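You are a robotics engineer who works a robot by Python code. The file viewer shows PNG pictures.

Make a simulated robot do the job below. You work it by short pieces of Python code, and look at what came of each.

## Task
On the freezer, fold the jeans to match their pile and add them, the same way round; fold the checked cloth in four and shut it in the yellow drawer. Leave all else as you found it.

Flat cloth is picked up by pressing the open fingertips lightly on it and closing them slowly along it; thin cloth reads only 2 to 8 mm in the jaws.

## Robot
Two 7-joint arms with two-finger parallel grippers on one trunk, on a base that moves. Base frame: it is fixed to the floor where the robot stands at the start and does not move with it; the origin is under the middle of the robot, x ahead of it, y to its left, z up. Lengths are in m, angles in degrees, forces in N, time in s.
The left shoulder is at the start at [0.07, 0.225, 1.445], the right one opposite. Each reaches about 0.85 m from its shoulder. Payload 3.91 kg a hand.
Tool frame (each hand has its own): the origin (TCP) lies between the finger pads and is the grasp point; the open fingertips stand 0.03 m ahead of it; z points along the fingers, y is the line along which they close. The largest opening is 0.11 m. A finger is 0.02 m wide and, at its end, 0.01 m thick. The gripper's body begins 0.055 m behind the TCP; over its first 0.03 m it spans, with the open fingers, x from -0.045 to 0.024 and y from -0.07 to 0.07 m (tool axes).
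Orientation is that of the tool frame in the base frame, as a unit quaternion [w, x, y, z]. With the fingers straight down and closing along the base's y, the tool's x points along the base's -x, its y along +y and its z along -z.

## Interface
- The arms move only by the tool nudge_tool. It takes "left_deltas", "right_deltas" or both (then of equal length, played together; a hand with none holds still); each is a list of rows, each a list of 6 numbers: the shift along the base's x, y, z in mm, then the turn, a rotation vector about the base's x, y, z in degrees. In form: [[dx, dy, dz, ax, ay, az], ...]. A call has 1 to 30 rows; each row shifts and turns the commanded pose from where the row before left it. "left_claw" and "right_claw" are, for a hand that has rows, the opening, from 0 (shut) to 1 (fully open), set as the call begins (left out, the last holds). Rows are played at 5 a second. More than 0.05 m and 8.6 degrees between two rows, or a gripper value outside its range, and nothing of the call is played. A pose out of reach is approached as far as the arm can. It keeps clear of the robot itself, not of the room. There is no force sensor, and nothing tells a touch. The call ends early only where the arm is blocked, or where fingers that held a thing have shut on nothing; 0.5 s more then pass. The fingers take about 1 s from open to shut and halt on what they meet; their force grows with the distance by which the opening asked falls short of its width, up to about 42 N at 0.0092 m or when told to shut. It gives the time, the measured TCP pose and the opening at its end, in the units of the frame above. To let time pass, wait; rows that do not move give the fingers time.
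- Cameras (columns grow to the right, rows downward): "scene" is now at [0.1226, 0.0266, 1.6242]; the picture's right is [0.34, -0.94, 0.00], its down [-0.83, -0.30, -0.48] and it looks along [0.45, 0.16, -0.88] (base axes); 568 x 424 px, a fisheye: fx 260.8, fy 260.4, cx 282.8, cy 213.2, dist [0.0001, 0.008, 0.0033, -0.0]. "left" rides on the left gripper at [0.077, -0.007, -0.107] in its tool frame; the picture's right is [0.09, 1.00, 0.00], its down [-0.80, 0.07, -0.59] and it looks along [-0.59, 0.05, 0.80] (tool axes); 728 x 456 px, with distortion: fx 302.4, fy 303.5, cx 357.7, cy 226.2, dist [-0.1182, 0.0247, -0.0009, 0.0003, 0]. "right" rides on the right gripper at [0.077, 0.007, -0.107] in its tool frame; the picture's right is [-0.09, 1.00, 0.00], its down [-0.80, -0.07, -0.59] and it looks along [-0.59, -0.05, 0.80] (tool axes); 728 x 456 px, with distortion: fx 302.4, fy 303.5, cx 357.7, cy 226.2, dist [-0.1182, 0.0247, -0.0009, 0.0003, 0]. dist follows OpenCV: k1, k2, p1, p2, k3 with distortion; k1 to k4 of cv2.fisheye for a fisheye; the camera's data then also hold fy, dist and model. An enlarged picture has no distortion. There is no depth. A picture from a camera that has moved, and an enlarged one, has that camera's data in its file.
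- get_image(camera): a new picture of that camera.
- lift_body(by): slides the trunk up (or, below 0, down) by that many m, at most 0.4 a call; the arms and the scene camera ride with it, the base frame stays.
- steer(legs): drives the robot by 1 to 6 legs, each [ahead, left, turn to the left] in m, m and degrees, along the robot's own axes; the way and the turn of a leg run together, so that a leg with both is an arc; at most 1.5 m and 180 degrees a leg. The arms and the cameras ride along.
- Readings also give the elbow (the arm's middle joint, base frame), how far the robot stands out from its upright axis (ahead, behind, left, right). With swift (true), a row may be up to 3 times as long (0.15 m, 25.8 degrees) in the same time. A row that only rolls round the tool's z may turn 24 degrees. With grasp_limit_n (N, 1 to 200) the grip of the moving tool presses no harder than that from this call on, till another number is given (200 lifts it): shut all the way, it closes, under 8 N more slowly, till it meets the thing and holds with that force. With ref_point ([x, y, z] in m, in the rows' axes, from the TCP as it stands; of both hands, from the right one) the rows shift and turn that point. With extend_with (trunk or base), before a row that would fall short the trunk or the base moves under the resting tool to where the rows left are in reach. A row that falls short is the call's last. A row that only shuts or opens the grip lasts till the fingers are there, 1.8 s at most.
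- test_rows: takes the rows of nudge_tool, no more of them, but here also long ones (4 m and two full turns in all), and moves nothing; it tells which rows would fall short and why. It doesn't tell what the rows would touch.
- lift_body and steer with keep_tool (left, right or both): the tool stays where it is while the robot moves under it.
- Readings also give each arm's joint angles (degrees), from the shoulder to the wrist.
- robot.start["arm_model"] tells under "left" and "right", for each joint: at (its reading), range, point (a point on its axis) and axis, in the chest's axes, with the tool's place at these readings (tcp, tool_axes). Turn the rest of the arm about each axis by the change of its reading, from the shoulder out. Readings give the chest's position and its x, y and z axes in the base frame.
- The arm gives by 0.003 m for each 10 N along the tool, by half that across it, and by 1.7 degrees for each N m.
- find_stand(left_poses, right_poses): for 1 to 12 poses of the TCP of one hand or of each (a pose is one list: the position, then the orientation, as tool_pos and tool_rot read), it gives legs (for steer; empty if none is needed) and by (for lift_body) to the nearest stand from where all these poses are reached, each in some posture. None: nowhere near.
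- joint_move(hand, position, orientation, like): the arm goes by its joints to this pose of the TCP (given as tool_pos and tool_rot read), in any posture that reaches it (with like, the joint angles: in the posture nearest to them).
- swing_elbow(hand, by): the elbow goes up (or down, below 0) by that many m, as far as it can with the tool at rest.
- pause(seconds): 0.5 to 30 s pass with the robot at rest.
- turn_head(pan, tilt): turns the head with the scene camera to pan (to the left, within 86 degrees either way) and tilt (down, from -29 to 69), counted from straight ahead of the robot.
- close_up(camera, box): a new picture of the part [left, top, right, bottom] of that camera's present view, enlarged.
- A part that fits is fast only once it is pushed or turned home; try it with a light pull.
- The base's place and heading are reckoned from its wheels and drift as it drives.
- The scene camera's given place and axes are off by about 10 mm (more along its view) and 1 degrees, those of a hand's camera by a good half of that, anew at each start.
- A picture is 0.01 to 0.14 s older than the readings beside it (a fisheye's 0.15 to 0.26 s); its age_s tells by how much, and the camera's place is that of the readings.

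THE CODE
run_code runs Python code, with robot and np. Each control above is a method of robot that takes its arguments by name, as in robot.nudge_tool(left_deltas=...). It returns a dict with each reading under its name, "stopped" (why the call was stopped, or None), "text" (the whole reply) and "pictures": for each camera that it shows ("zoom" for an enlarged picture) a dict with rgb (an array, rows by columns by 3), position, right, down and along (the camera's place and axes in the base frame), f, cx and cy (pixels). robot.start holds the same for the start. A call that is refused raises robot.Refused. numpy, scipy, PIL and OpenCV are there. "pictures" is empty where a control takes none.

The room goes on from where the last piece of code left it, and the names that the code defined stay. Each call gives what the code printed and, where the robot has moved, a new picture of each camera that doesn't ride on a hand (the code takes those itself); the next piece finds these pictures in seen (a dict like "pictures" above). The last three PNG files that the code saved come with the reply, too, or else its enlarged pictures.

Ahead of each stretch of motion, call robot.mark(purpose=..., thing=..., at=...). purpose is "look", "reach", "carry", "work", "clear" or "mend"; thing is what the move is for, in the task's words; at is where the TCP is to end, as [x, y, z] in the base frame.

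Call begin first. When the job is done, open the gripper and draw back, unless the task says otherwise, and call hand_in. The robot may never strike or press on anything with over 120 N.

Request:
begin()

```text
The code runs in /workdir/runs/start0.
time_s: 0.0
left_tool_pos: [0.4636, 0.3737, 0.9635]
left_tool_rot: [0.0, 0.0, 1.0, 0.0]
left_opening: 0.1099
left_joint angles: [6.8, 2.3, 22.0, 86.9, -5.9, -93.9, -16.3]
left_elbow: [0.124, 0.244, 1.15]
right_tool_pos: [0.375, -0.0094, 0.9508]
right_tool_rot: [-0.001, 0.0, 1.0, -0.001]
right_opening: 0.1099
right_joint angles: [-1.5, 1.1, -35.2, 94.7, -0.6, -92.7, 35.9]
right_elbow: [0.078, -0.219, 1.145]
trunk travel left (down, up): [-0.94, 0.0]
robot x, y, heading: [0.0004, 0.0005, -0.1]
stands out: [0.51, 0.26, 0.44, 0.29]
chest position: [0.0041, 0.0015, 1.4448]
chest axes: [[1.0, 0.0, -0.0029], [0.0, 1.0, -0.0011], [0.0029, 0.0011, 1.0]]
head pan, tilt: [20.1, 61.4]
at 0 s; pictures: scene
```

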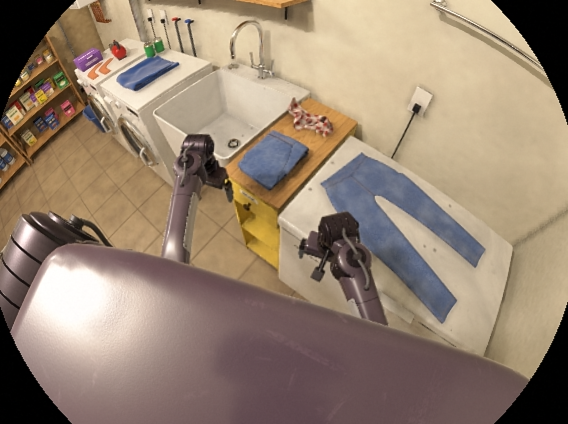

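```python
import json
from PIL import Image
print(robot.start.keys())
print(robot.start['text'] if 'text' in robot.start else '')
print(json.dumps(robot.start['arm_model'],default=str))
p=robot.start['pictures']['scene']
print({k:v for k,v in p.items() if k!='rgb'})
r=robot.close_up(camera='scene',box=[200,80,380,260])
z=r['pictures']; print(z.keys()); z=z['zoom']; print({k:v for k,v in z.items() if k!='rgb'}, z['rgb'].shape)
Image.fromarray(z['rgb']).save('a.png')
r=robot.close_up(camera='scene',box=[290,120,530,360])
Image.fromarray(r['pictures']['zoom']['rgb']).save('b.png')
```

```text
dict_keys(['stopped', 'text', 'time_s', 'left_tool_pos', 'left_tool_rot', 'left_opening', 'left_joint angles', 'left_elbow', 'right_tool_pos', 'right_tool_rot', 'right_opening', 'right_joint angles', 'right_elbow', 'trunk travel left (down, up)', 'robot x, y, heading', 'stands out', 'chest position', 'chest axes', 'head pan, tilt', 'pictures', 'arm_model'])
time_s: 0.0
left_tool_pos: [0.4636, 0.3737, 0.9635]
left_tool_rot: [0.0, 0.0, 1.0, 0.0]
left_opening: 0.1099
left_joint angles: [6.8, 2.3, 22.0, 86.9, -5.9, -93.9, -16.3]
left_elbow: [0.124, 0.244, 1.15]
right_tool_pos: [0.375, -0.0094, 0.9508]
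right_tool_rot: [-0.001, 0.0, 1.0, -0.001]
right_opening: 0.1099
right_joint angles: [-1.5, 1.1, -35.2, 94.7, -0.6, -92.7, 35.9]
right_elbow: [0.078, -0.219, 1.145]
trunk travel left (down, up): [-0.94, 0.0]
robot x, y, heading: [0.0004, 0.0005, -0.1]
stands out: [0.51, 0.26, 0.44, 0.29]
chest position: [0.0041, 0.0015, 1.4448]
chest axes: [[1.0, 0.0, -0.0029], [0.0, 1.0, -0.0011], [0.0029, 0.0011, 1.0]]
head pan, tilt: [20.1, 61.4]
{"left": {"at": [6.78, 2.26, 21.98, 86.94, -5.89, -93.92, -16.25], "range": [[-66.0, 170.0], [-23.0, 147.0], [-147.0, 147.0], [2.0, 144.0], [-84.0, 84.0], [-115.0, 115.0], [-172.0, 172.0]], "point": [[0.0659, 0.1535, 0.0005], [0.0659, 0.2235, 0.0006], [0.0767, 0.2271, -0.0886], [0.1205, 0.2431, -0.2944], [0.3852, 0.3505, -0.2933], [0.457, 0.3714, -0.2877], [0.4573, 0.3715, -0.3427]], "axis": [[0.0, -1.0, -0.0011], [0.9927, -0.0001, 0.1208], [-0.1207, -0.0405, 0.9919], [0.376, -0.9266, 0.0079], [-0.0715, -0.0205, 0.9972], [0.2792, -0.9602, 0.0003], [-0.0058, -0.0014, 1.0]], "slides": [false, false, false, false, false, false, false], "tcp": [0.4581, 0.3717, -0.4777], "tool_axes": [[-1.0, 0.0006, -0.0058], [0.0006, 1.0, 0.0014], [0.0058, 0.0014, -1.0]]}, "right": {"at": [-1.55, 1.1, -35.24, 94.68, -0.65, -92.74, 35.91], "range": [[-66.0, 170.0], [-23.0, 147.0], [-147.0, 147.0], [2.0, 144.0], [-84.0, 84.0], [-115.0, 115.0], [-172.0, 172.0]], "point": [[0.0659, -0.1565, 0.0002], [0.0659, -0.2265, 0.0001], [0.0637, -0.2282, -0.0898], [0.075, -0.2205, -0.3003], [0.3082, -0.0556, -0.3056], [0.3689, -0.0116, -0.3018], [0.3691, -0.0116, -0.3568]], "axis": [[0.0, -1.0, -0.0011], [-0.9997, 0.0, 0.0241], [-0.0241, -0.0182, -0.9995], [0.5773, -0.8165, 0.0009], [0.0426, 0.029, -0.9987], [0.5865, -0.81, 0.0015], [0.0039, 0.0009, -1.0]], "slides": [false, false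, false, false, false, false, false], "tcp": [0.3696, -0.0115, -0.4918], "tool_axes": [[-1.0, 0.0001, -0.0039], [0.0001, 1.0, 0.0009], [0.0039, 0.0009, -1.0]]}}
{'position': array([0.1226, 0.0266, 1.6242]), 'right': array([ 0.3437, -0.9391,  0.    ]), 'down': array([-0.8256, -0.3021, -0.4765]), 'along': array([ 0.4475,  0.1637, -0.8792]), 'f': 260.8, 'cx': 282.8, 'cy': 213.2, 'fy': 260.4, 'dist': array([ 0.0001,  0.008 ,  0.0033, -0.    ]), 'model': 'fisheye', 'age_s': 0.19}
dict_keys(['zoom'])
{'position': array([0.1226, 0.0266, 1.6242]), 'right': array([ 0.3437, -0.9391,  0.    ]), 'down': array([-0.8256, -0.3021, -0.4765]), 'along': array([ 0.4475,  0.1637, -0.8792]), 'f': 716.4, 'cx': 259.1, 'cy': 427.4, 'age_s': 0.19} (568, 568, 3)
at 0 s; pictures: a.png, b.png
```

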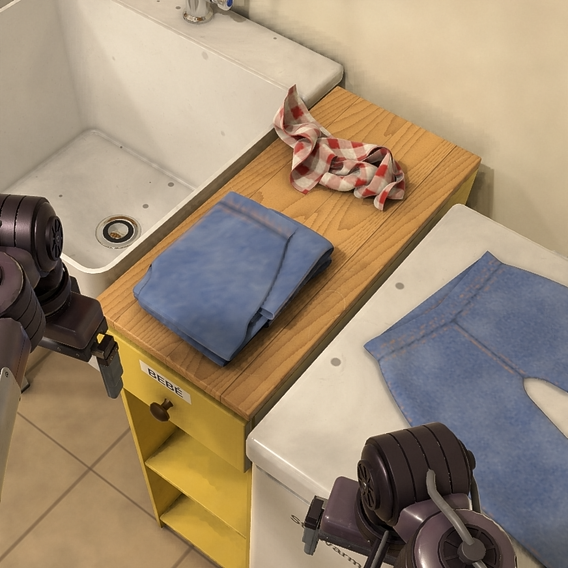

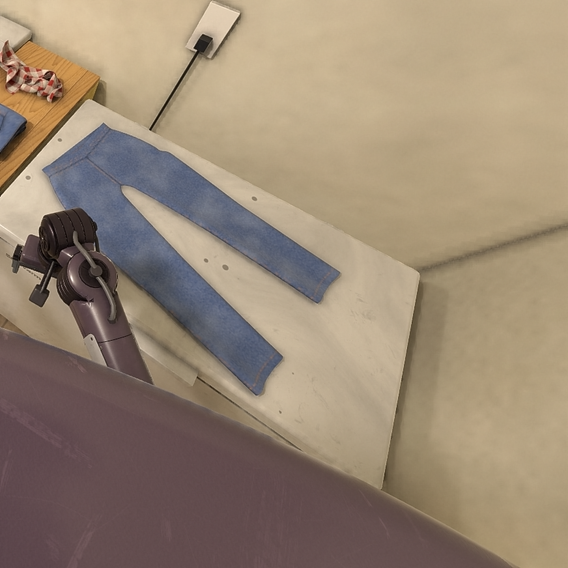

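```python
def zoom(cam,box,name):
    r=robot.close_up(camera=cam,box=box); z=r['pictures']['zoom']; Image.fromarray(z['rgb']).save(name); return z
def img(cam,name=None):
    r=robot.get_image(camera=cam); z=r['pictures'][cam]
    if name: Image.fromarray(z['rgb']).save(name)
    return z
zp=zoom('scene',[232,118,316,202],'a.png')
L0=img('left','b.png'); R0=img('right','c.png')
print({k:v for k,v in L0.items() if k!='rgb'})
print({k:v for k,v in R0.items() if k!='rgb'})
```

```text
{'position': array([0.3861, 0.3673, 1.0705]), 'right': array([-0.0876,  0.9962, -0.0011]), 'down': array([0.8007, 0.071 , 0.5949]), 'along': array([ 0.5927,  0.0512, -0.8038]), 'f': 302.4, 'cx': 357.7, 'cy': 226.2, 'fy': 303.5, 'dist': array([-0.1182,  0.0247, -0.0009,  0.0003,  0.    ]), 'model': 'radial', 'age_s': 0.026}
{'position': array([ 0.2973, -0.0022,  1.0578]), 'right': array([ 0.0879,  0.9961, -0.0017]), 'down': array([ 0.8019, -0.0698,  0.5934]), 'along': array([ 0.591 , -0.0534, -0.8049]), 'f': 302.4, 'cx': 357.7, 'cy': 226.2, 'fy': 303.5, 'dist': array([-0.1182,  0.0247, -0.0009,  0.0003,  0.    ]), 'model': 'radial', 'age_s': 0.04}
at 0 s; pictures: a.png, b.png, c.png
```

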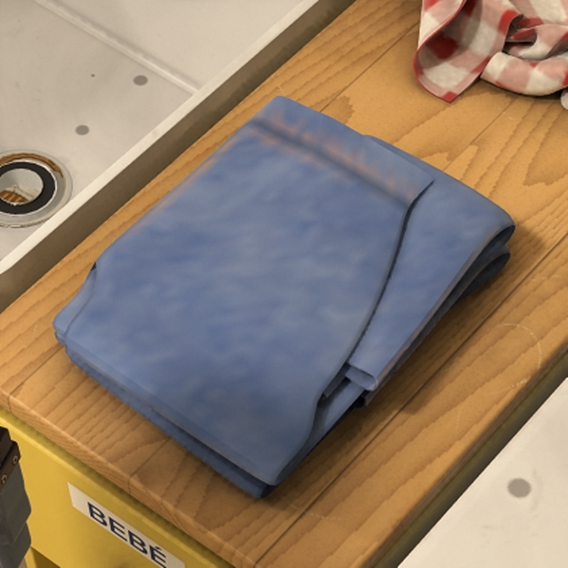

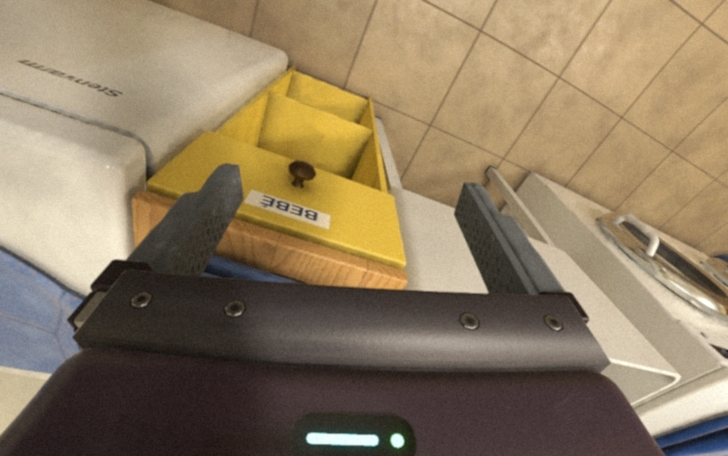

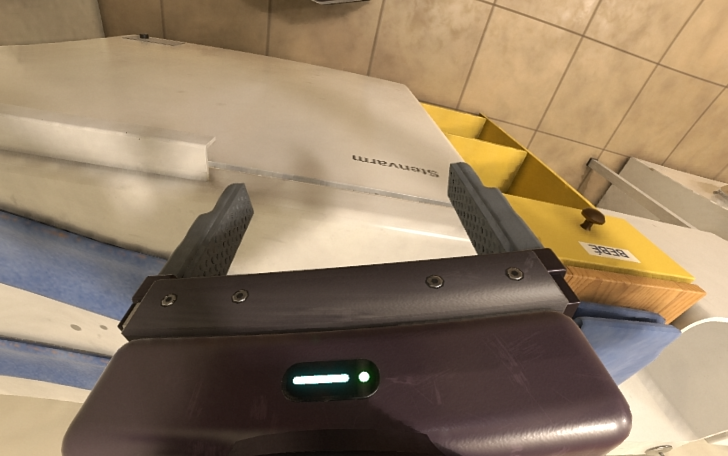

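```python
import cv2
from scipy.spatial.transform import Rotation as Rot
def Kof(p): return np.array([[p['f'],0,p['cx']],[0,p.get('fy',p['f']),p['cy']],[0,0,1.]])
def Rof(p):
    M=np.array([p['right'],p['down'],p['along']],float); U,S,Vt=np.linalg.svd(M); return U@Vt
def ray(p,u,v):
    K=Kof(p); pt=np.array([[[u,v]]],float)
    m=p.get('model')
    if m=='fisheye':
        x=(u-p['cx'])/p['f']; y=(v-p['cy'])/p['fy']; td=np.hypot(x,y); k=p['dist']; t=td
        for i in range(20): t=td/(1+k[0]*t**2+k[1]*t**4+k[2]*t**6+k[3]*t**8)
        d=np.array([np.sin(t)*x/td,np.sin(t)*y/td,np.cos(t)])
    elif m=='radial':
        q=cv2.undistortPointsIter(pt,K,np.array(p['dist']),None,None,(cv2.TERM_CRITERIA_COUNT,50,0))[0,0]; d=np.array([q[0],q[1],1])
    else: d=np.array([(u-p['cx'])/p['f'],(v-p['cy'])/p['f'],1])
    d=Rof(p).T@d
    return np.array(p['position']),d/np.linalg.norm(d)
def onz(p,u,v,z):
    o,d=ray(p,u,v); return o+d*(z-o[2])/d[2]
def proj(p,P):
    P=np.atleast_2d(P); c=(P-np.array(p['position']))@Rof(p).T; m=p.get('model')
    if m=='fisheye':
        r=np.hypot(c[:,0],c[:,1]); t=np.arctan2(r,c[:,2]); k=p['dist']; td=t*(1+k[0]*t**2+k[1]*t**4+k[2]*t**6+k[3]*t**8)
        x=c[:,0]/r*td; y=c[:,1]/r*td
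    else:
        x=c[:,0]/c[:,2]; y=c[:,1]/c[:,2]; bad=c[:,2]<=0
        if m=='radial':
            k1,k2,p1,p2,k3=p['dist']; r2=x*x+y*y; bad|=r2>4; s=1+k1*r2+k2*r2**2+k3*r2**3
            x,y=x*s+2*p1*x*y+p2*(r2+2*x*x), y*s+p1*(r2+2*y*y)+2*p2*x*y
        x=np.where(bad,-1e3,x)
    return np.stack([x*p['f']+p['cx'],y*p.get('fy',p['f'])+p['cy']],1)
def tri(*obs):
    A=np.zeros((3,3)); b=np.zeros(3); rs=[ray(*o) for o in obs]
    for o,d in rs:
        M=np.eye(3)-np.outer(d,d); A+=M; b+=M@o
    P=np.linalg.solve(A,b)
    return P.round(4),[round(float(np.linalg.norm(np.cross(P-o,d))),4) for o,d in rs]
from PIL import ImageDraw
def topdown(pics,z,xr,yr,name,res=0.001,grid=0.05,marks=()):
    if isinstance(pics,dict): pics=[pics]
    xs=np.arange(xr[1],xr[0],-res); ys=np.arange(yr[1],yr[0],-res)
    X,Y=np.meshgrid(xs,ys,indexing='ij'); P=np.stack([X.ravel(),Y.ravel(),np.full(X.size,z)],1)
    out=np.zeros(X.shape+(3,),np.uint8)
    for p in pics:
        uv=proj(p,P).reshape(X.shape+(2,)).astype(np.float32); h,w=p['rgb'].shape[:2]
        im=cv2.remap(np.ascontiguousarray(p['rgb']),uv[...,0],uv[...,1],cv2.INTER_CUBIC)
        ok=(uv[...,0]>=1)&(uv[...,0]<w-2)&(uv[...,1]>=1)&(uv[...,1]<h-2); out[ok]=im[ok]
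    raw=out.copy()
    I=Image.fromarray(out); D=ImageDraw.Draw(I,'RGBA')
    if grid:
        for x in np.arange(np.ceil(xr[0]/grid)*grid,xr[1],grid):
            r=(xr[1]-x)/res; D.line([(0,r),(I.width,r)],fill=(255,255,0,70)); D.text((2,r-10),'%.2f'%x,fill=(255,0,0,255))
        for y in np.arange(np.ceil(yr[0]/grid)*grid,yr[1],grid):
            c=(yr[1]-y)/res; D.line([(c,0),(c,I.height)],fill=(255,255,0,70)); D.text((c+2,2),'%.2f'%y,fill=(255,0,0,255))
    for m in marks:
        r=(xr[1]-m[0])/res; c=(yr[1]-m[1])/res; D.ellipse([c-3,r-3,c+3,r+3],outline=(255,0,255,255))
    if name: I.save(name)
    return raw
S0=robot.start['pictures']['scene']
z1=zoom('scene',[200,80,380,260],'x.png')
print('knob',tri((z1,160,411),(L0,302,171),(R0,593,216)), tri((L0,302,171),(R0,593,216)))
print('cab FL',tri((z1,96,297),(L0,408,288),(R0,704,292)))
print('cab FR',tri((z1,248,421),(L0,133,196)))
zoom('left',[100,60,440,300],'a.png'); zoom('right',[400,60,728,330],'b.png')
zoom('scene',[215,150,315,250],'c.png')
```

```text
knob (array([0.5547, 0.3207, 0.7297]), [0.015, 0.0086, 0.0091]) (array([0.557 , 0.3128, 0.7256]), [0.0035, 0.0035])
cab FL (array([0.6427, 0.4565, 0.8236]), [0.0067, 0.0107, 0.0129])
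cab FR (array([0.5211, 0.1859, 0.8593]), [0.0049, 0.0049])
at 0 s; pictures: a.png, b.png, c.png
```

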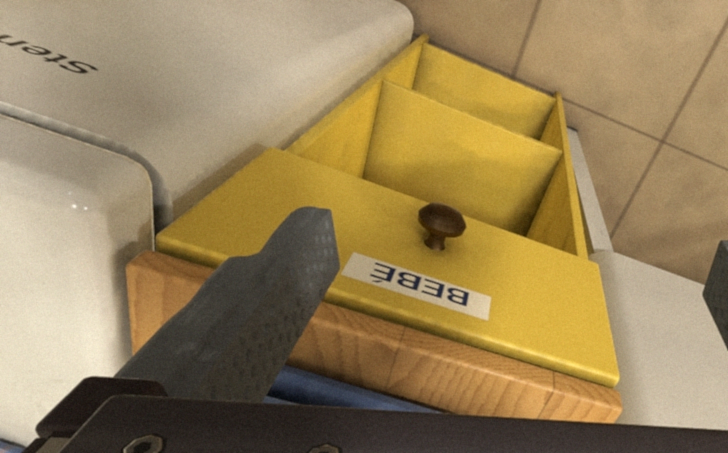

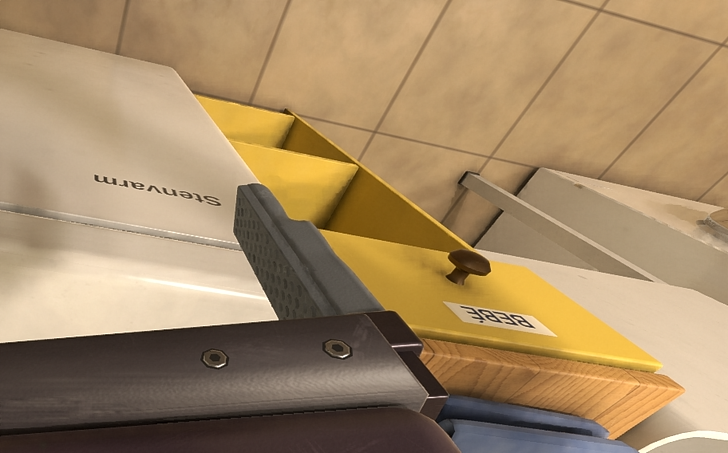

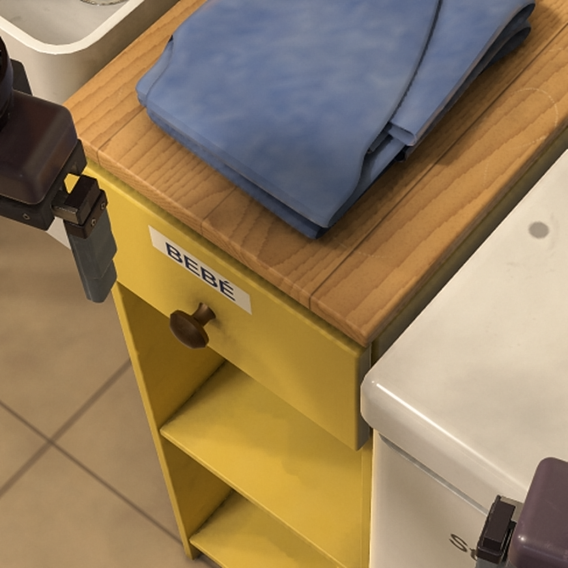

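```python
zs=[zoom('scene',b,'x.png') for b in ([200,80,380,260],[300,130,440,270],[380,150,520,290],[380,230,520,370],[300,220,440,360])]
topdown([S0]+zs,0.84,(0.0,1.4),(-1.2,0.7),'a.png',res=0.0015,grid=0.1)
zoom('scene',[280,90,340,150],'b.png')
zoom('scene',[255,130,325,200],'c.png')
```

```text
at 0 s; pictures: a.png, b.png, c.png
```

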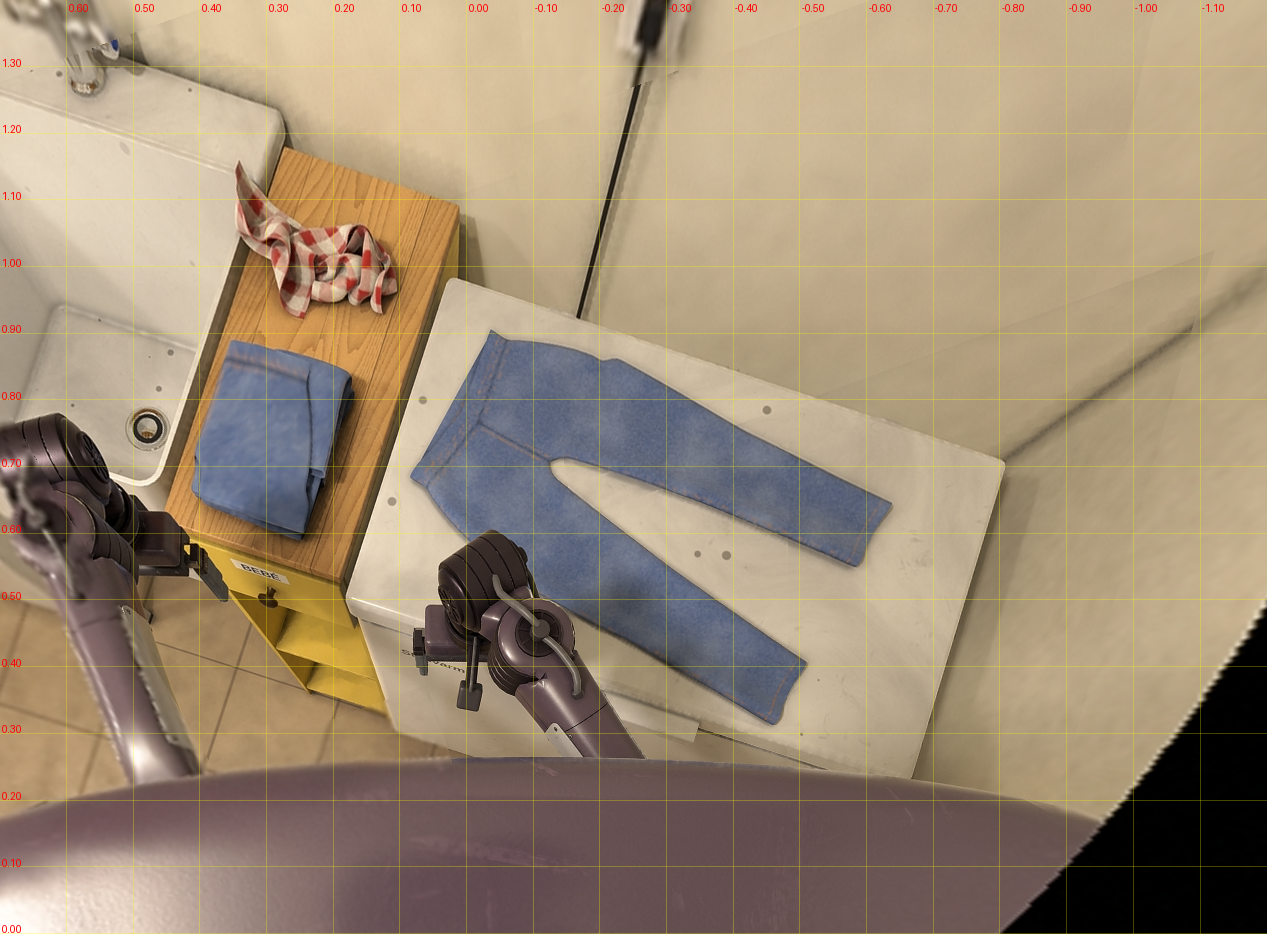

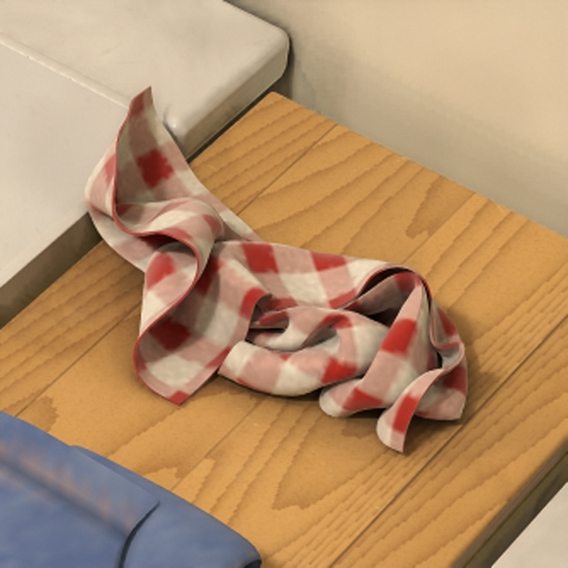

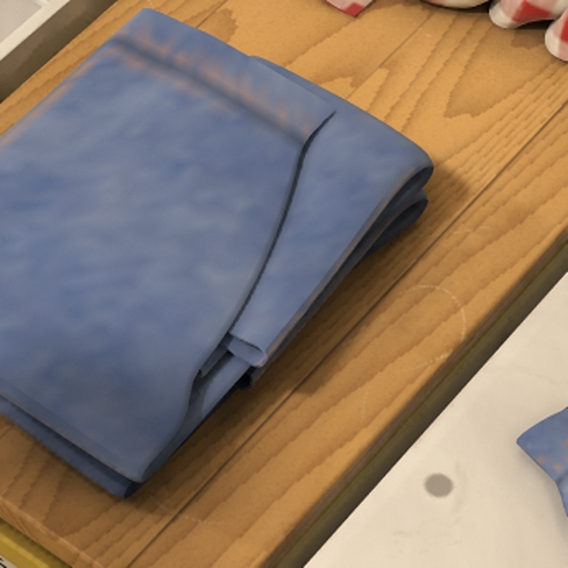

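```python
def q2R(q): return Rot.from_quat([q[1],q[2],q[3],q[0]]).as_matrix()
def R2q(R):
    q=Rot.from_matrix(R).as_quat(); return [float(q[3]),float(q[0]),float(q[1]),float(q[2])]
def tips(st,h):
    R=q2R(st[h+'_tool_rot']); p=np.array(st[h+'_tool_pos']); o=st[h+'_opening']/2
    return np.array([p+R@np.array([sx*0.01,sy*(o+d),0.03]) for sy in(-1,1) for sx in(-1,1) for d in(0,0.01)])
def overlay(p,P,name,scale=1):
    I=Image.fromarray(p['rgb']); 
    if scale!=1: I=I.resize((I.width*scale,I.height*scale),Image.LANCZOS)
    D=ImageDraw.Draw(I)
    for u,v in proj(p,P):
        u=(u+.5)*scale-.5; v=(v+.5)*scale-.5
        D.ellipse([u-2,v-2,u+2,v+2],outline=(255,0,0))
    I.save(name)
st=robot.start
za=zoom('scene',[200,165,255,220],'x.png'); overlay(za,tips(st,'left'),'a.png')
zb=zoom('scene',[280,220,340,280],'x.png'); overlay(zb,tips(st,'right'),'b.png')
zc=zoom('right',[0,100,300,400],'c.png')
print(proj(L0,tips(st,'left')).round(),proj(R0,tips(st,'right')).round())
```

```text
[[253. 198.]
 [235. 197.]
 [249. 164.]
 [229. 163.]
 [455. 213.]
 [472. 215.]
 [465. 181.]
 [483. 183.]] [[260. 214.]
 [243. 216.]
 [250. 182.]
 [232. 184.]
 [461. 199.]
 [480. 198.]
 [465. 165.]
 [485. 164.]]
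at 0 s; pictures: x.png, b.png, c.png
```

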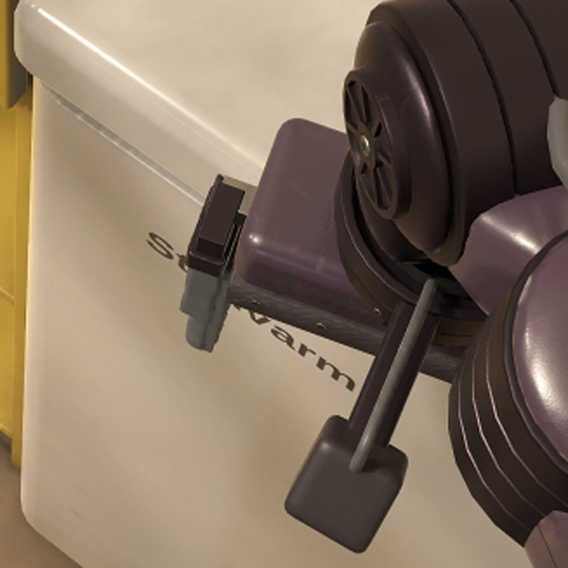

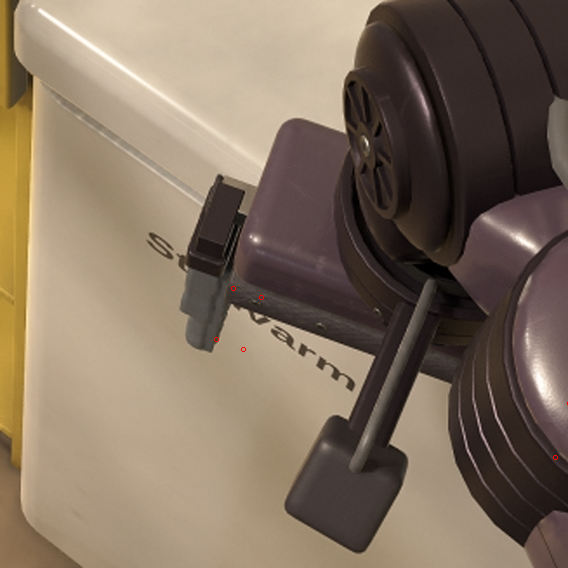

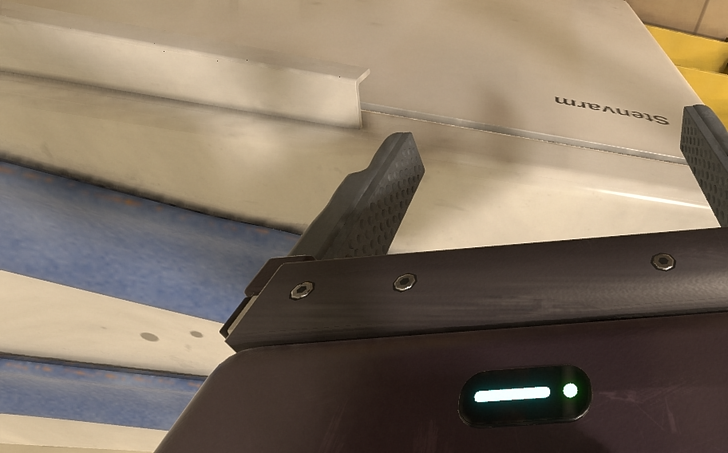

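```python
zh=zoom('scene',[420,240,510,330],'a.png')
zw=zoom('scene',[315,140,410,235],'b.png')
zb=zoom('right',[240,0,440,125],'c.png')
for z in (0.05,0.15,0.3,0.4): print(z,onz(R0,340,3,z))
```

```text
0.05 [ 0.26325135 -0.05073757  0.05      ]
0.15 [ 0.26662986 -0.04592138  0.15      ]
0.3 [ 0.27169763 -0.03869709  0.3       ]
0.4 [ 0.27507614 -0.0338809   0.4       ]
at 0 s; pictures: a.png, b.png, c.png
```

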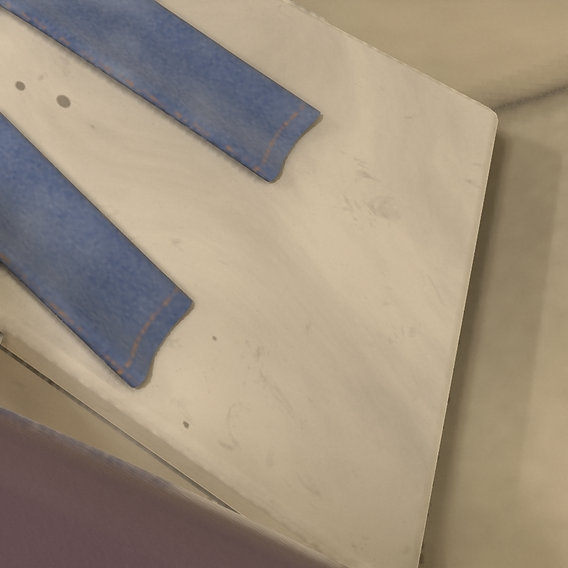

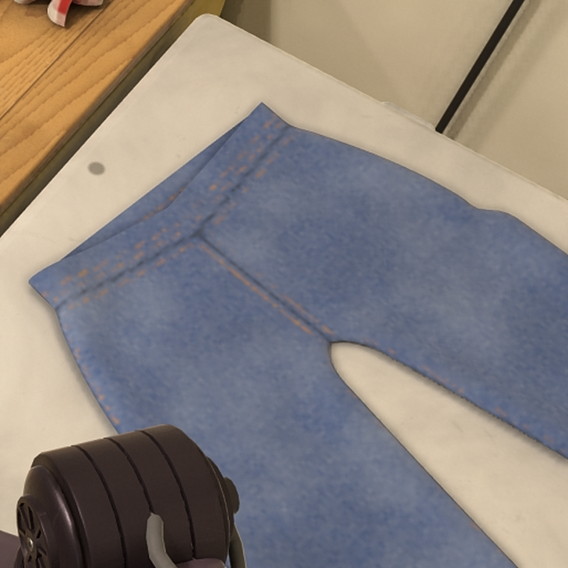

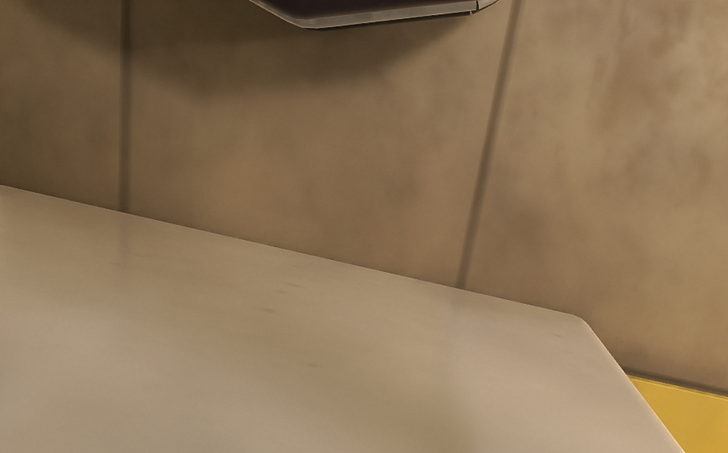

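```python
from scipy.optimize import least_squares
AM=robot.start['arm_model']
def fk(h,q):
    m=AM[h]; R=np.eye(3); t=np.zeros(3); pts=[]
    for i in range(7):
        a=np.array(m['axis'][i]); a=a/np.linalg.norm(a); p=np.array(m['point'][i])
        pts.append(R@p+t)
        Ri=Rot.from_rotvec(a*np.radians(q[i]-m['at'][i])).as_matrix()
        t=t+R@(p-Ri@p); R=R@Ri
    T=np.array(m['tool_axes']).T
    return R@np.array(m['tcp'])+t, R@T, np.array(pts)
def ik(h,P,R,q0=None,margin=2):
    m=AM[h]; rg=np.array(m['range']); q0=np.array(m['at'] if q0 is None else q0,float); q0=np.clip(q0,rg[:,0]+margin+.01,rg[:,1]-margin-.01)
    def f(q):
        p,r,_=fk(h,q); return np.r_[(p-P)*1000,Rot.from_matrix(r@R.T).as_rotvec()*200,(q-q0)*0.003]
    s=least_squares(f,q0,bounds=(rg[:,0]+margin,rg[:,1]-margin),max_nfev=100)
    return s.x.round(1),round(float(np.linalg.norm(s.fun[:3])),1),round(float(np.degrees(np.linalg.norm(s.fun[3:6])/200)),1)
def Rz(a): return Rot.from_euler('z',a,degrees=True).as_matrix()
def Ry(a): return Rot.from_euler('y',a,degrees=True).as_matrix()
def Rx(a): return Rot.from_euler('x',a,degrees=True).as_matrix()
DOWN=np.array([[-1,0,0],[0,1,0],[0,0,-1.]])
print('spot big',tri((zh,63.5,101.5),(zc,149,337)))
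print('spot small',tri((zh,20,86),(zc,197,334)))
zb2=zoom('scene',[280,220,340,280],'x.png')
zr=zoom('right',[330,130,470,218],'a.png')
zl=zoom('left',[0,50,160,150],'b.png')
zs2=zoom('scene',[350,270,440,360],'c.png')
```

```text
spot big (array([ 0.5565, -0.374 ,  0.866 ]), [0.0045, 0.0045])
spot small (array([ 0.5579, -0.3325,  0.8653]), [0.0036, 0.0036])
at 0 s; pictures: a.png, b.png, c.png
```

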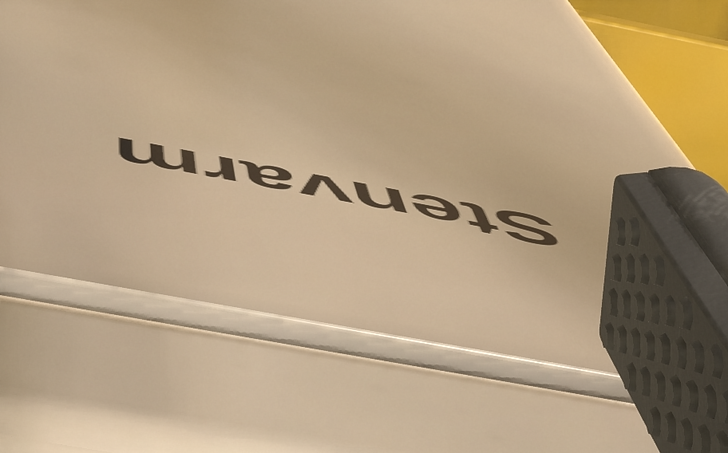

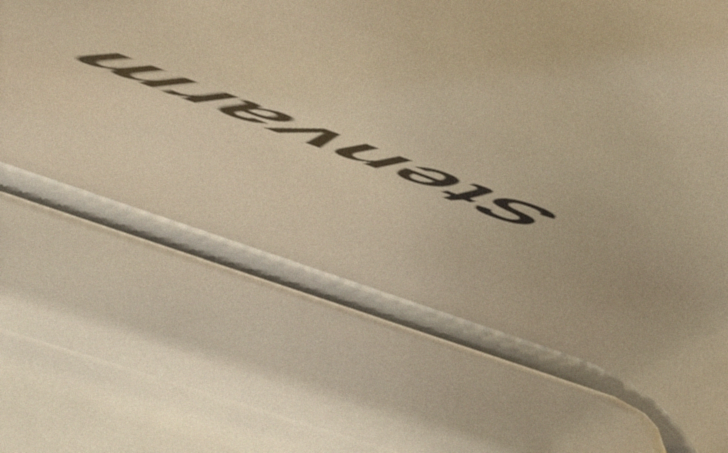

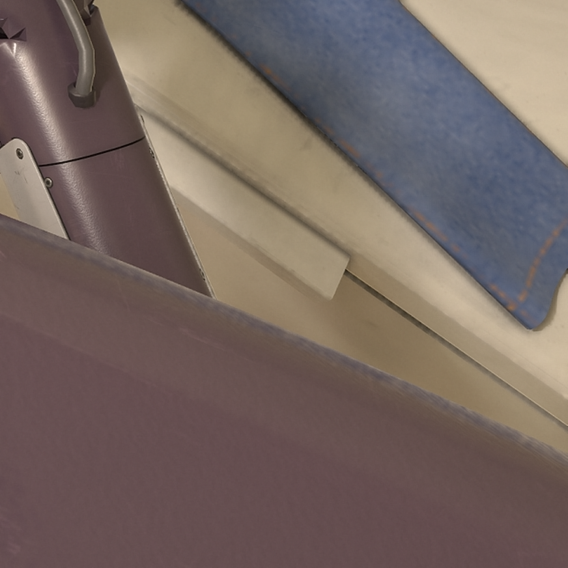

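```python
def mosaic(ims,name,cols=2):
    h=max(i.shape[0] for i in ims); w=max(i.shape[1] for i in ims); rows=(len(ims)+cols-1)//cols
    M=np.zeros((rows*h,cols*w,3),np.uint8)
    for k,i in enumerate(ims): M[(k//cols)*h:(k//cols)*h+i.shape[0],(k%cols)*w:(k%cols)*w+i.shape[1]]=i
    Image.fromarray(M).save(name)
def Z(cam,box): return robot.close_up(camera=cam,box=box)['pictures']['zoom']
fLa=Z('left',[200,150,330,232]); fLb=Z('left',[380,165,510,247]); fRa=Z('right',[185,130,315,212+10]); fRb=Z('right',[530,190,710,303])
mosaic([fLa['rgb'],fLb['rgb'],fRa['rgb'],fRb['rgb']],'a.png')
fS=Z('scene',[215,175,275,235]); Image.fromarray(fS['rgb']).save('b.png')
print([x['rgb'].shape for x in (fLa,fLb,fRa,fRb)])
```

```text
[(453, 728, 3), (453, 728, 3), (453, 728, 3), (453, 728, 3)]
at 0 s; pictures: a.png, b.png
```

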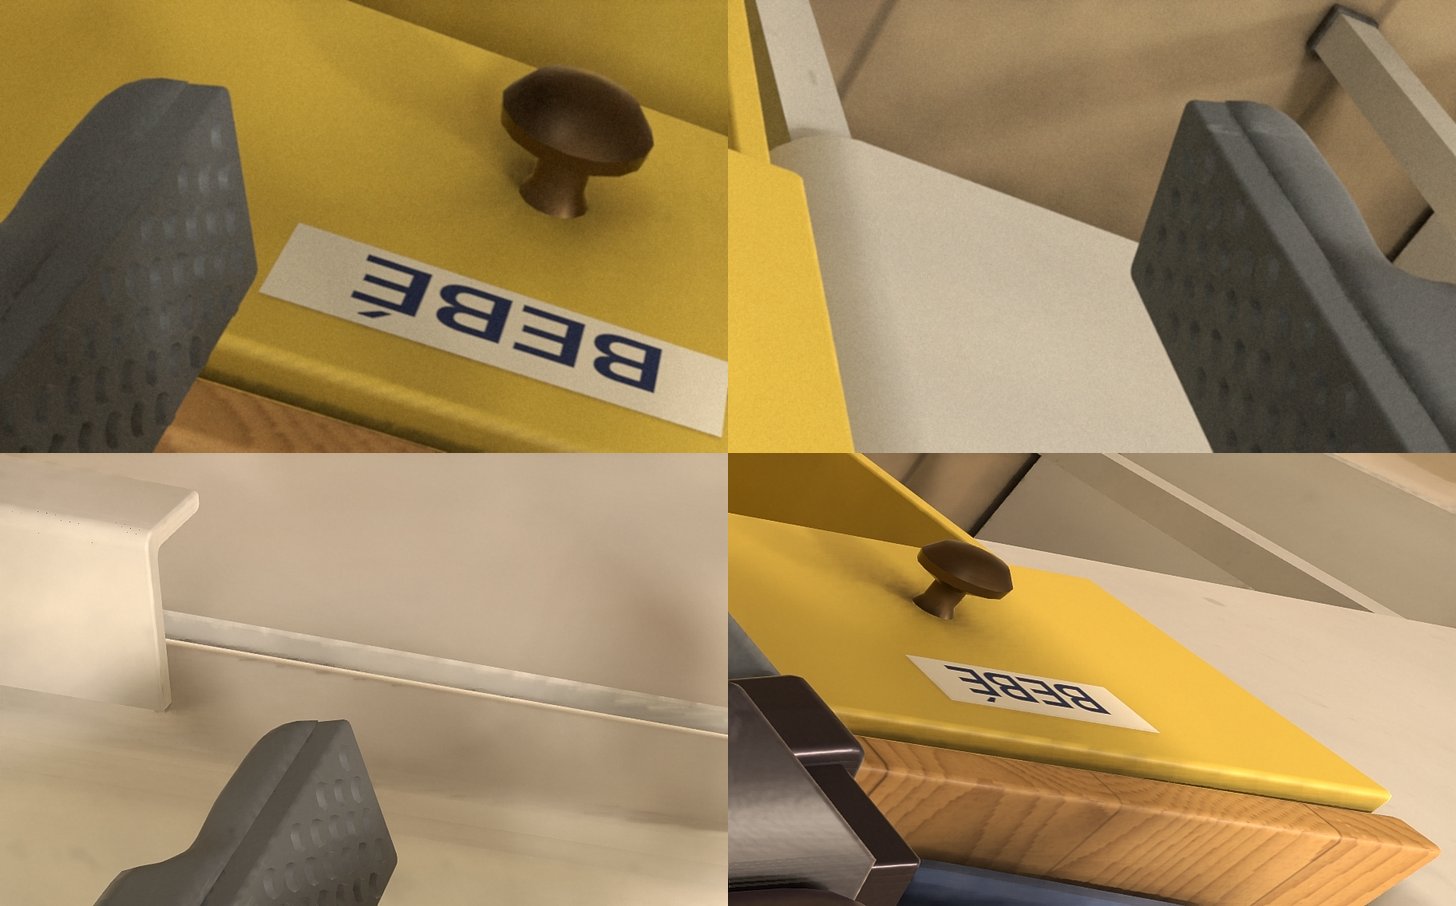

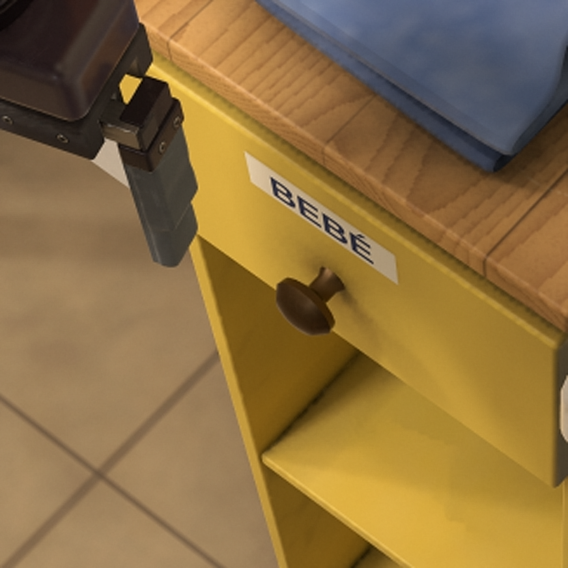

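```python
COR={'scene':np.zeros(6),'left':np.zeros(6),'right':np.zeros(6)}
def cor(p,cam,c=None):
    c=COR[cam] if c is None else c
    R=Rof(p); q=dict(p); q['position']=np.array(p['position'])+R.T@c[3:]
    R2=Rot.from_rotvec(c[:3]).as_matrix().T@R; q['right'],q['down'],q['along']=R2; return q
def toolpt(st,h,v): return np.array(st[h+'_tool_pos'])+q2R(st[h+'_tool_rot'])@np.array(v)
KN=[('left',fLa,(227,87),st,'left',(1,-.055,.03)),('left',fLa,(257,271),st,'left',(-1,-.055,.03)),
('left',fLb,(460,101),st,'left',(1,.055,.03)),('left',fLb,(403,272),st,'left',(-1,.055,.03)),
('right',fRa,(348,267),st,'right',(1,-.055,.03)),('right',fRa,(398,409),st,'right',(-1,-.055,.03)),
('right',zr,(616,175),st,'right',(1,.055,.03)),('right',zr,(600,336),st,'right',(-1,.055,.03)),
('scene',fS,(156,262),st,'left',(1,-.055,.03)),('scene',zb2,(210,351),st,'right',(1,.055,.03))]
PT={'lTL':[('scene',fS,(246,152)),('left',fLa,(722,436)),('right',fRb,(431,279))],
'lBL':[('scene',fS,(250,180)),('right',fRb,(376,235))],
'lTR':[('scene',fS,(395,254)),('left',fLa,(260,291)),('right',fRb,(217,247))],
'lBR':[('scene',fS,(398,284)),('left',fLa,(299,223)),('right',fRb,(178,202))],
'knob':[('scene',fS,(305,306)),('left',fLa,(578,122)),('right',fRb,(237,117))],
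'v':[('right',zr,(312,176)),('left',zl,(283,114)),('scene',zb2,(256,322))],
'm':[('right',zr,(119,138)),('left',zl,(76,60)),('scene',zb2,(347,391))],
'spot1':[('scene',zh,(63.5,101.5)),('right',zc,(149,337))],
'spot2':[('scene',zh,(20,86)),('right',zc,(197,334))],
'cabFL':[('scene',z1,(96,297)),('right',fRb,(712,397))]}
def bundle(KN,PT,same_z=(),show=True,extra=None):
    names=list(PT); P0=np.array([tri(*[(cor(p,c),*uv) for c,p,uv in PT[n]])[0] for n in names])
    cams=['scene','left','right']
    def f(x):
        C={c:x[6*i:6*i+6] for i,c in enumerate(cams)}; w=x[18]; P=x[19:].reshape(-1,3); r=[]
        for c,p,uv,s,h,v in KN:
            X=toolpt(s,h,(v[0]*w,v[1],v[2])); o,d=ray(cor(p,c,C[c]),*uv); e=np.cross(X-o,d); r+=list(e/(0.0004 if c==h else 0.0015))
        for n,X in zip(names,P):
            for c,p,uv in PT[n]:
                o,d=ray(cor(p,c,C[c]),*uv); r+=list(np.cross(X-o,d)/0.0012)
        for g in same_z:
            zs_=np.array([P[names.index(n)][2] for n in g]); r+=list((zs_-zs_.mean())/0.0005)
        for c in cams:
            k=1 if c=='scene' else .6
            r+=list(C[c][:3]/np.radians(.7*k))+list(C[c][3:]/(np.array([.006,.006,.01])*k))
        r.append((w-.0095)/.001)
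        if extra: r+=list(extra(dict(zip(names,P))))
        return np.array(r)
    s=least_squares(f,np.r_[COR['scene'],COR['left'],COR['right'],.0095,P0.ravel()],x_scale=0.01,loss='soft_l1',f_scale=2)
    for i,c in enumerate(cams):
        COR[c]=s.x[6*i:6*i+6]
        if show: print(c,np.degrees(COR[c][:3]).round(2),(COR[c][3:]*1000).round(1))
    out=dict(zip(names,s.x[19:].reshape(-1,3)))
    if show:
        print('w',s.x[18],'cost',s.cost)
        for n in names: print(n,out[n].round(4),tri(*[(cor(p,c),*uv) for c,p,uv in PT[n]])[1])
    return out
W=bundle(KN,PT,[('lTL','lTR'),('lBL','lBR'),('spot1','spot2')])
```

```text
scene [ 0.13  0.96 -1.47] [-3.3  0.7 -3.7]
left [0.23 0.16 0.2 ] [ 2.2 -0.5  6.3]
right [-0.02  0.82  0.91] [ 2.7  1.7 -6.9]
w 0.009507548586424573 cost 35.25454846248378
lTL [0.5824 0.3569 0.8088] [0.0007, 0.0003, 0.0005]
lBL [0.5827 0.3577 0.7838] [0.0008, 0.0008]
lTR [0.5569 0.2703 0.8087] [0.001, 0.0005, 0.0009]
lBR [0.556  0.2707 0.7839] [0.0004, 0.0001, 0.0005]
knob [0.5505 0.3193 0.7416] [0.0006, 0.0002, 0.0008]
v [0.459  0.0346 0.7132] [0.0008, 0.0014, 0.0008]
m [ 0.4458 -0.0131  0.7134] [0.0011, 0.0027, 0.0017]
spot1 [ 0.5873 -0.4082  0.8434] [0.0003, 0.0003]
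spot2 [ 0.5884 -0.363   0.8434] [0.0, 0.0]
cabFL [0.6257 0.4427 0.8446] [0.0066, 0.0066]
at 0 s; pictures: none, as the robot has not moved
```

```python
ZT=0.843
allz=[cor(p,'scene') for p in [S0]+zs+[zh,zw]]
topdown(allz,ZT+0.004,(0.2,1.05),(-0.9,0.25),'a.png',res=0.001,grid=0.05)
topdown([cor(z1,'scene'),cor(zp,'scene')],0.885,(0.5,0.95),(0.05,0.5),'b.png',res=0.0005,grid=0.05)
```

```text
at 0 s; pictures: a.png, b.png
```

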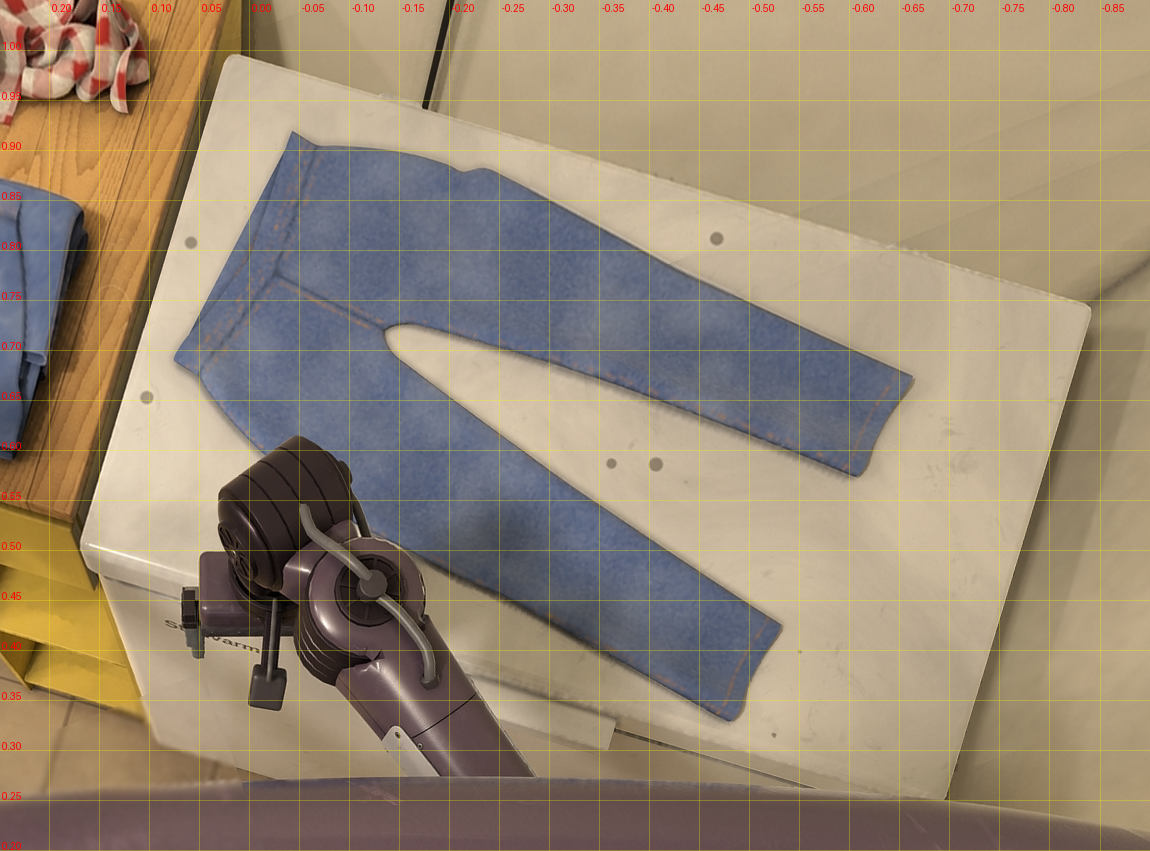

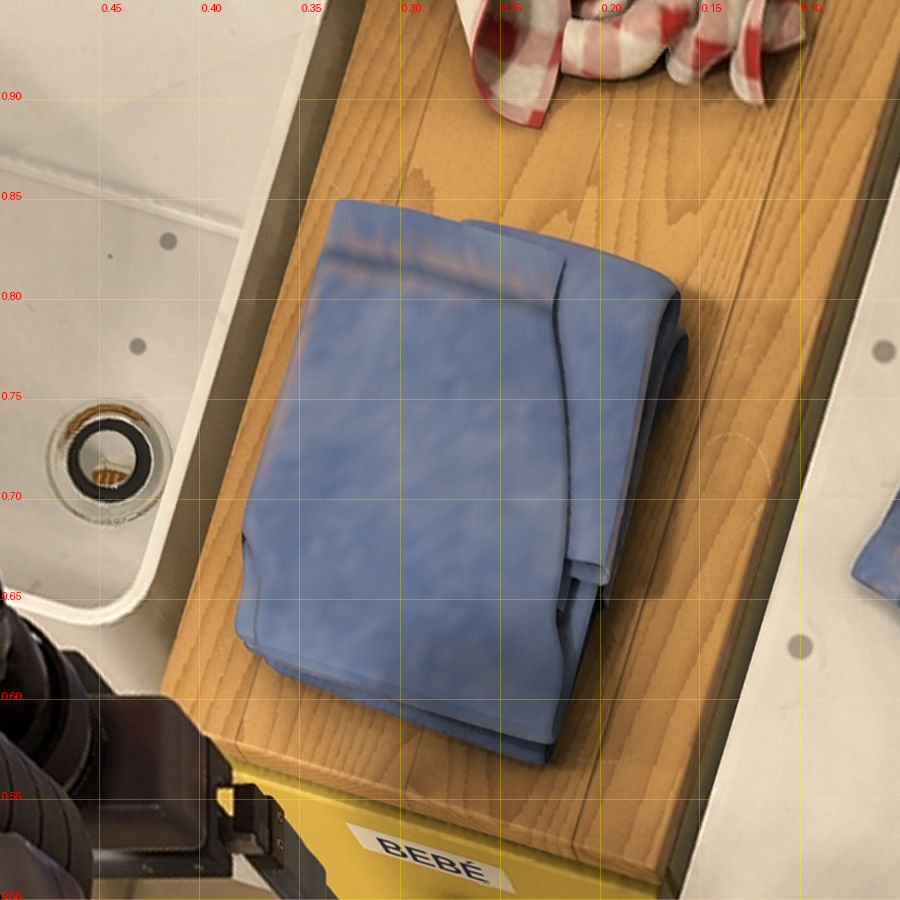

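```python
HD=-16.3
n_=Rz(HD)[:,0]; t_=Rz(HD)[:,1]
C0=np.array([0.8045,0.016,0]); JA=-27.3
eu=Rz(JA)[:,0]; es=-Rz(JA)[:,1]
def J(s,u,z): return C0+s*es+u*eu+np.array([0,0,z])
def reach(h,P,R,stand,q0=None):
    x,y,hd,cz=stand; B=Rz(hd); return ik(h,B.T@(P-np.array([x,y,cz])),B.T@R,q0)
for hd in (-20,-24,-27):
  for cz in (1.25,1.2,1.15):
    c=0.135*n_-0.075*t_; stand=(c[0],c[1],hd,cz)
    out=[]
    for h,s,u in (('left',0.07,0.128),('right',0.57,0.168)):
        for yaw in ((90,-90)):
            out.append((h,yaw,reach(h,J(s,u,ZT+0.032),Rz(JA+yaw)@DOWN,stand)))
    print(hd,cz,[(o[0],o[1],o[2][1],o[2][0][3],o[2][0][6]) for o in out])
for z in (0.1,0.25): print([onz(cor(zb,'right'),u,v,z).round(3) for u,v in ((250,0),(305,28),(470,13),(497,0))])
print([onz(cor(zb,'right'),u,v,0.03).round(3) for u,v in ((0,184),(300,250),(580,317))])
```

```text
-20 1.25 [('left', 90, 16.1, np.float64(7.0), np.float64(78.7)), ('left', -90, 16.1, np.float64(7.0), np.float64(-101.3)), ('right', 90, 2.4, np.float64(7.0), np.float64(-83.0)), ('right', -90, 2.4, np.float64(7.0), np.float64(96.9))]
-20 1.2 [('left', 90, 9.4, np.float64(7.0), np.float64(78.7)), ('left', -90, 9.4, np.float64(7.0), np.float64(-101.3)), ('right', 90, 0.0, np.float64(19.2), np.float64(-64.9)), ('right', -90, 0.0, np.float64(23.0), np.float64(86.5))]
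-20 1.15 [('left', 90, 4.9, np.float64(7.0), np.float64(78.7)), ('left', -90, 4.9, np.float64(7.0), np.float64(-101.3)), ('right', 90, 0.0, np.float64(26.0), np.float64(-59.2)), ('right', -90, 0.0, np.float64(30.4), np.float64(82.7))]
-24 1.25 [('left', 90, 8.1, np.float64(7.0), np.float64(78.1)), ('left', -90, 8.0, np.float64(7.0), np.float64(-101.9)), ('right', 90, 10.8, np.float64(7.0), np.float64(-82.7)), ('right', -90, 10.9, np.float64(7.0), np.float64(97.3))]
-24 1.2 [('left', 90, 1.4, np.float64(7.0), np.float64(78.1)), ('left', -90, 1.4, np.float64(7.0), np.float64(-101.9)), ('right', 90, 4.2, np.float64(7.0), np.float64(-82.7)), ('right', -90, 4.2, np.float64(7.0), np.float64(97.3))]
-24 1.15 [('left', 90, 0.0, np.float64(19.0), np.float64(65.2)), ('left', -90, 0.0, np.float64(18.8), np.float64(-88.6)), ('right', 90, 0.0, np.float64(9.8), np.float64(-78.0)), ('right', -90, 0.0, np.float64(10.6), np.float64(94.4))]
-27 1.25 [('left', 90, 2.3, np.float64(7.0), np.float64(77.6)), ('left', -90, 2.3, np.float64(7.0), np.float64(-102.4)), ('right', 90, 17.4, np.float64(7.0), np.float64(-82.5)), ('right', -90, 17.4, np.float64(7.0), np.float64(97.5))]
-27 1.2 [('left', 90, 0.0, np.float64(21.3), np.float64(62.4)), ('left', -90, 0.0, np.float64(21.2), np.float64(-86.9)), ('right', 90, 10.6, np.float64(7.0), np.float64(-82.5)), ('right', -90, 10.7, np.float64(7.0), np.float64(97.5))]
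-27 1.15 [('left', 90, 0.0, np.float64(28.7), np.float64(58.5)), ('left', -90, 0.0, np.float64(28.1), np.float64(-81.9)), ('right', 90, 6.2, np.float64(7.0), np.float64(-82.5)), ('right', -90, 6.2, np.float64(7.0), np.float64(97.5))]
[array([ 0.241, -0.114,  0.1  ]), array([ 0.262, -0.074,  0.1  ]), array([0.265, 0.057, 0.1  ]), array([0.259, 0.078, 0.1  ])]
[array([ 0.249, -0.096,  0.25 ]), array([ 0.267, -0.062,  0.25 ]), array([0.269, 0.048, 0.25 ]), array([0.264, 0.066, 0.25 ])]
[array([ 0.345, -0.375,  0.03 ]), array([ 0.423, -0.112,  0.03 ]), array([0.508, 0.154, 0.03 ])]
at 0 s; pictures: none, as the robot has not moved
```

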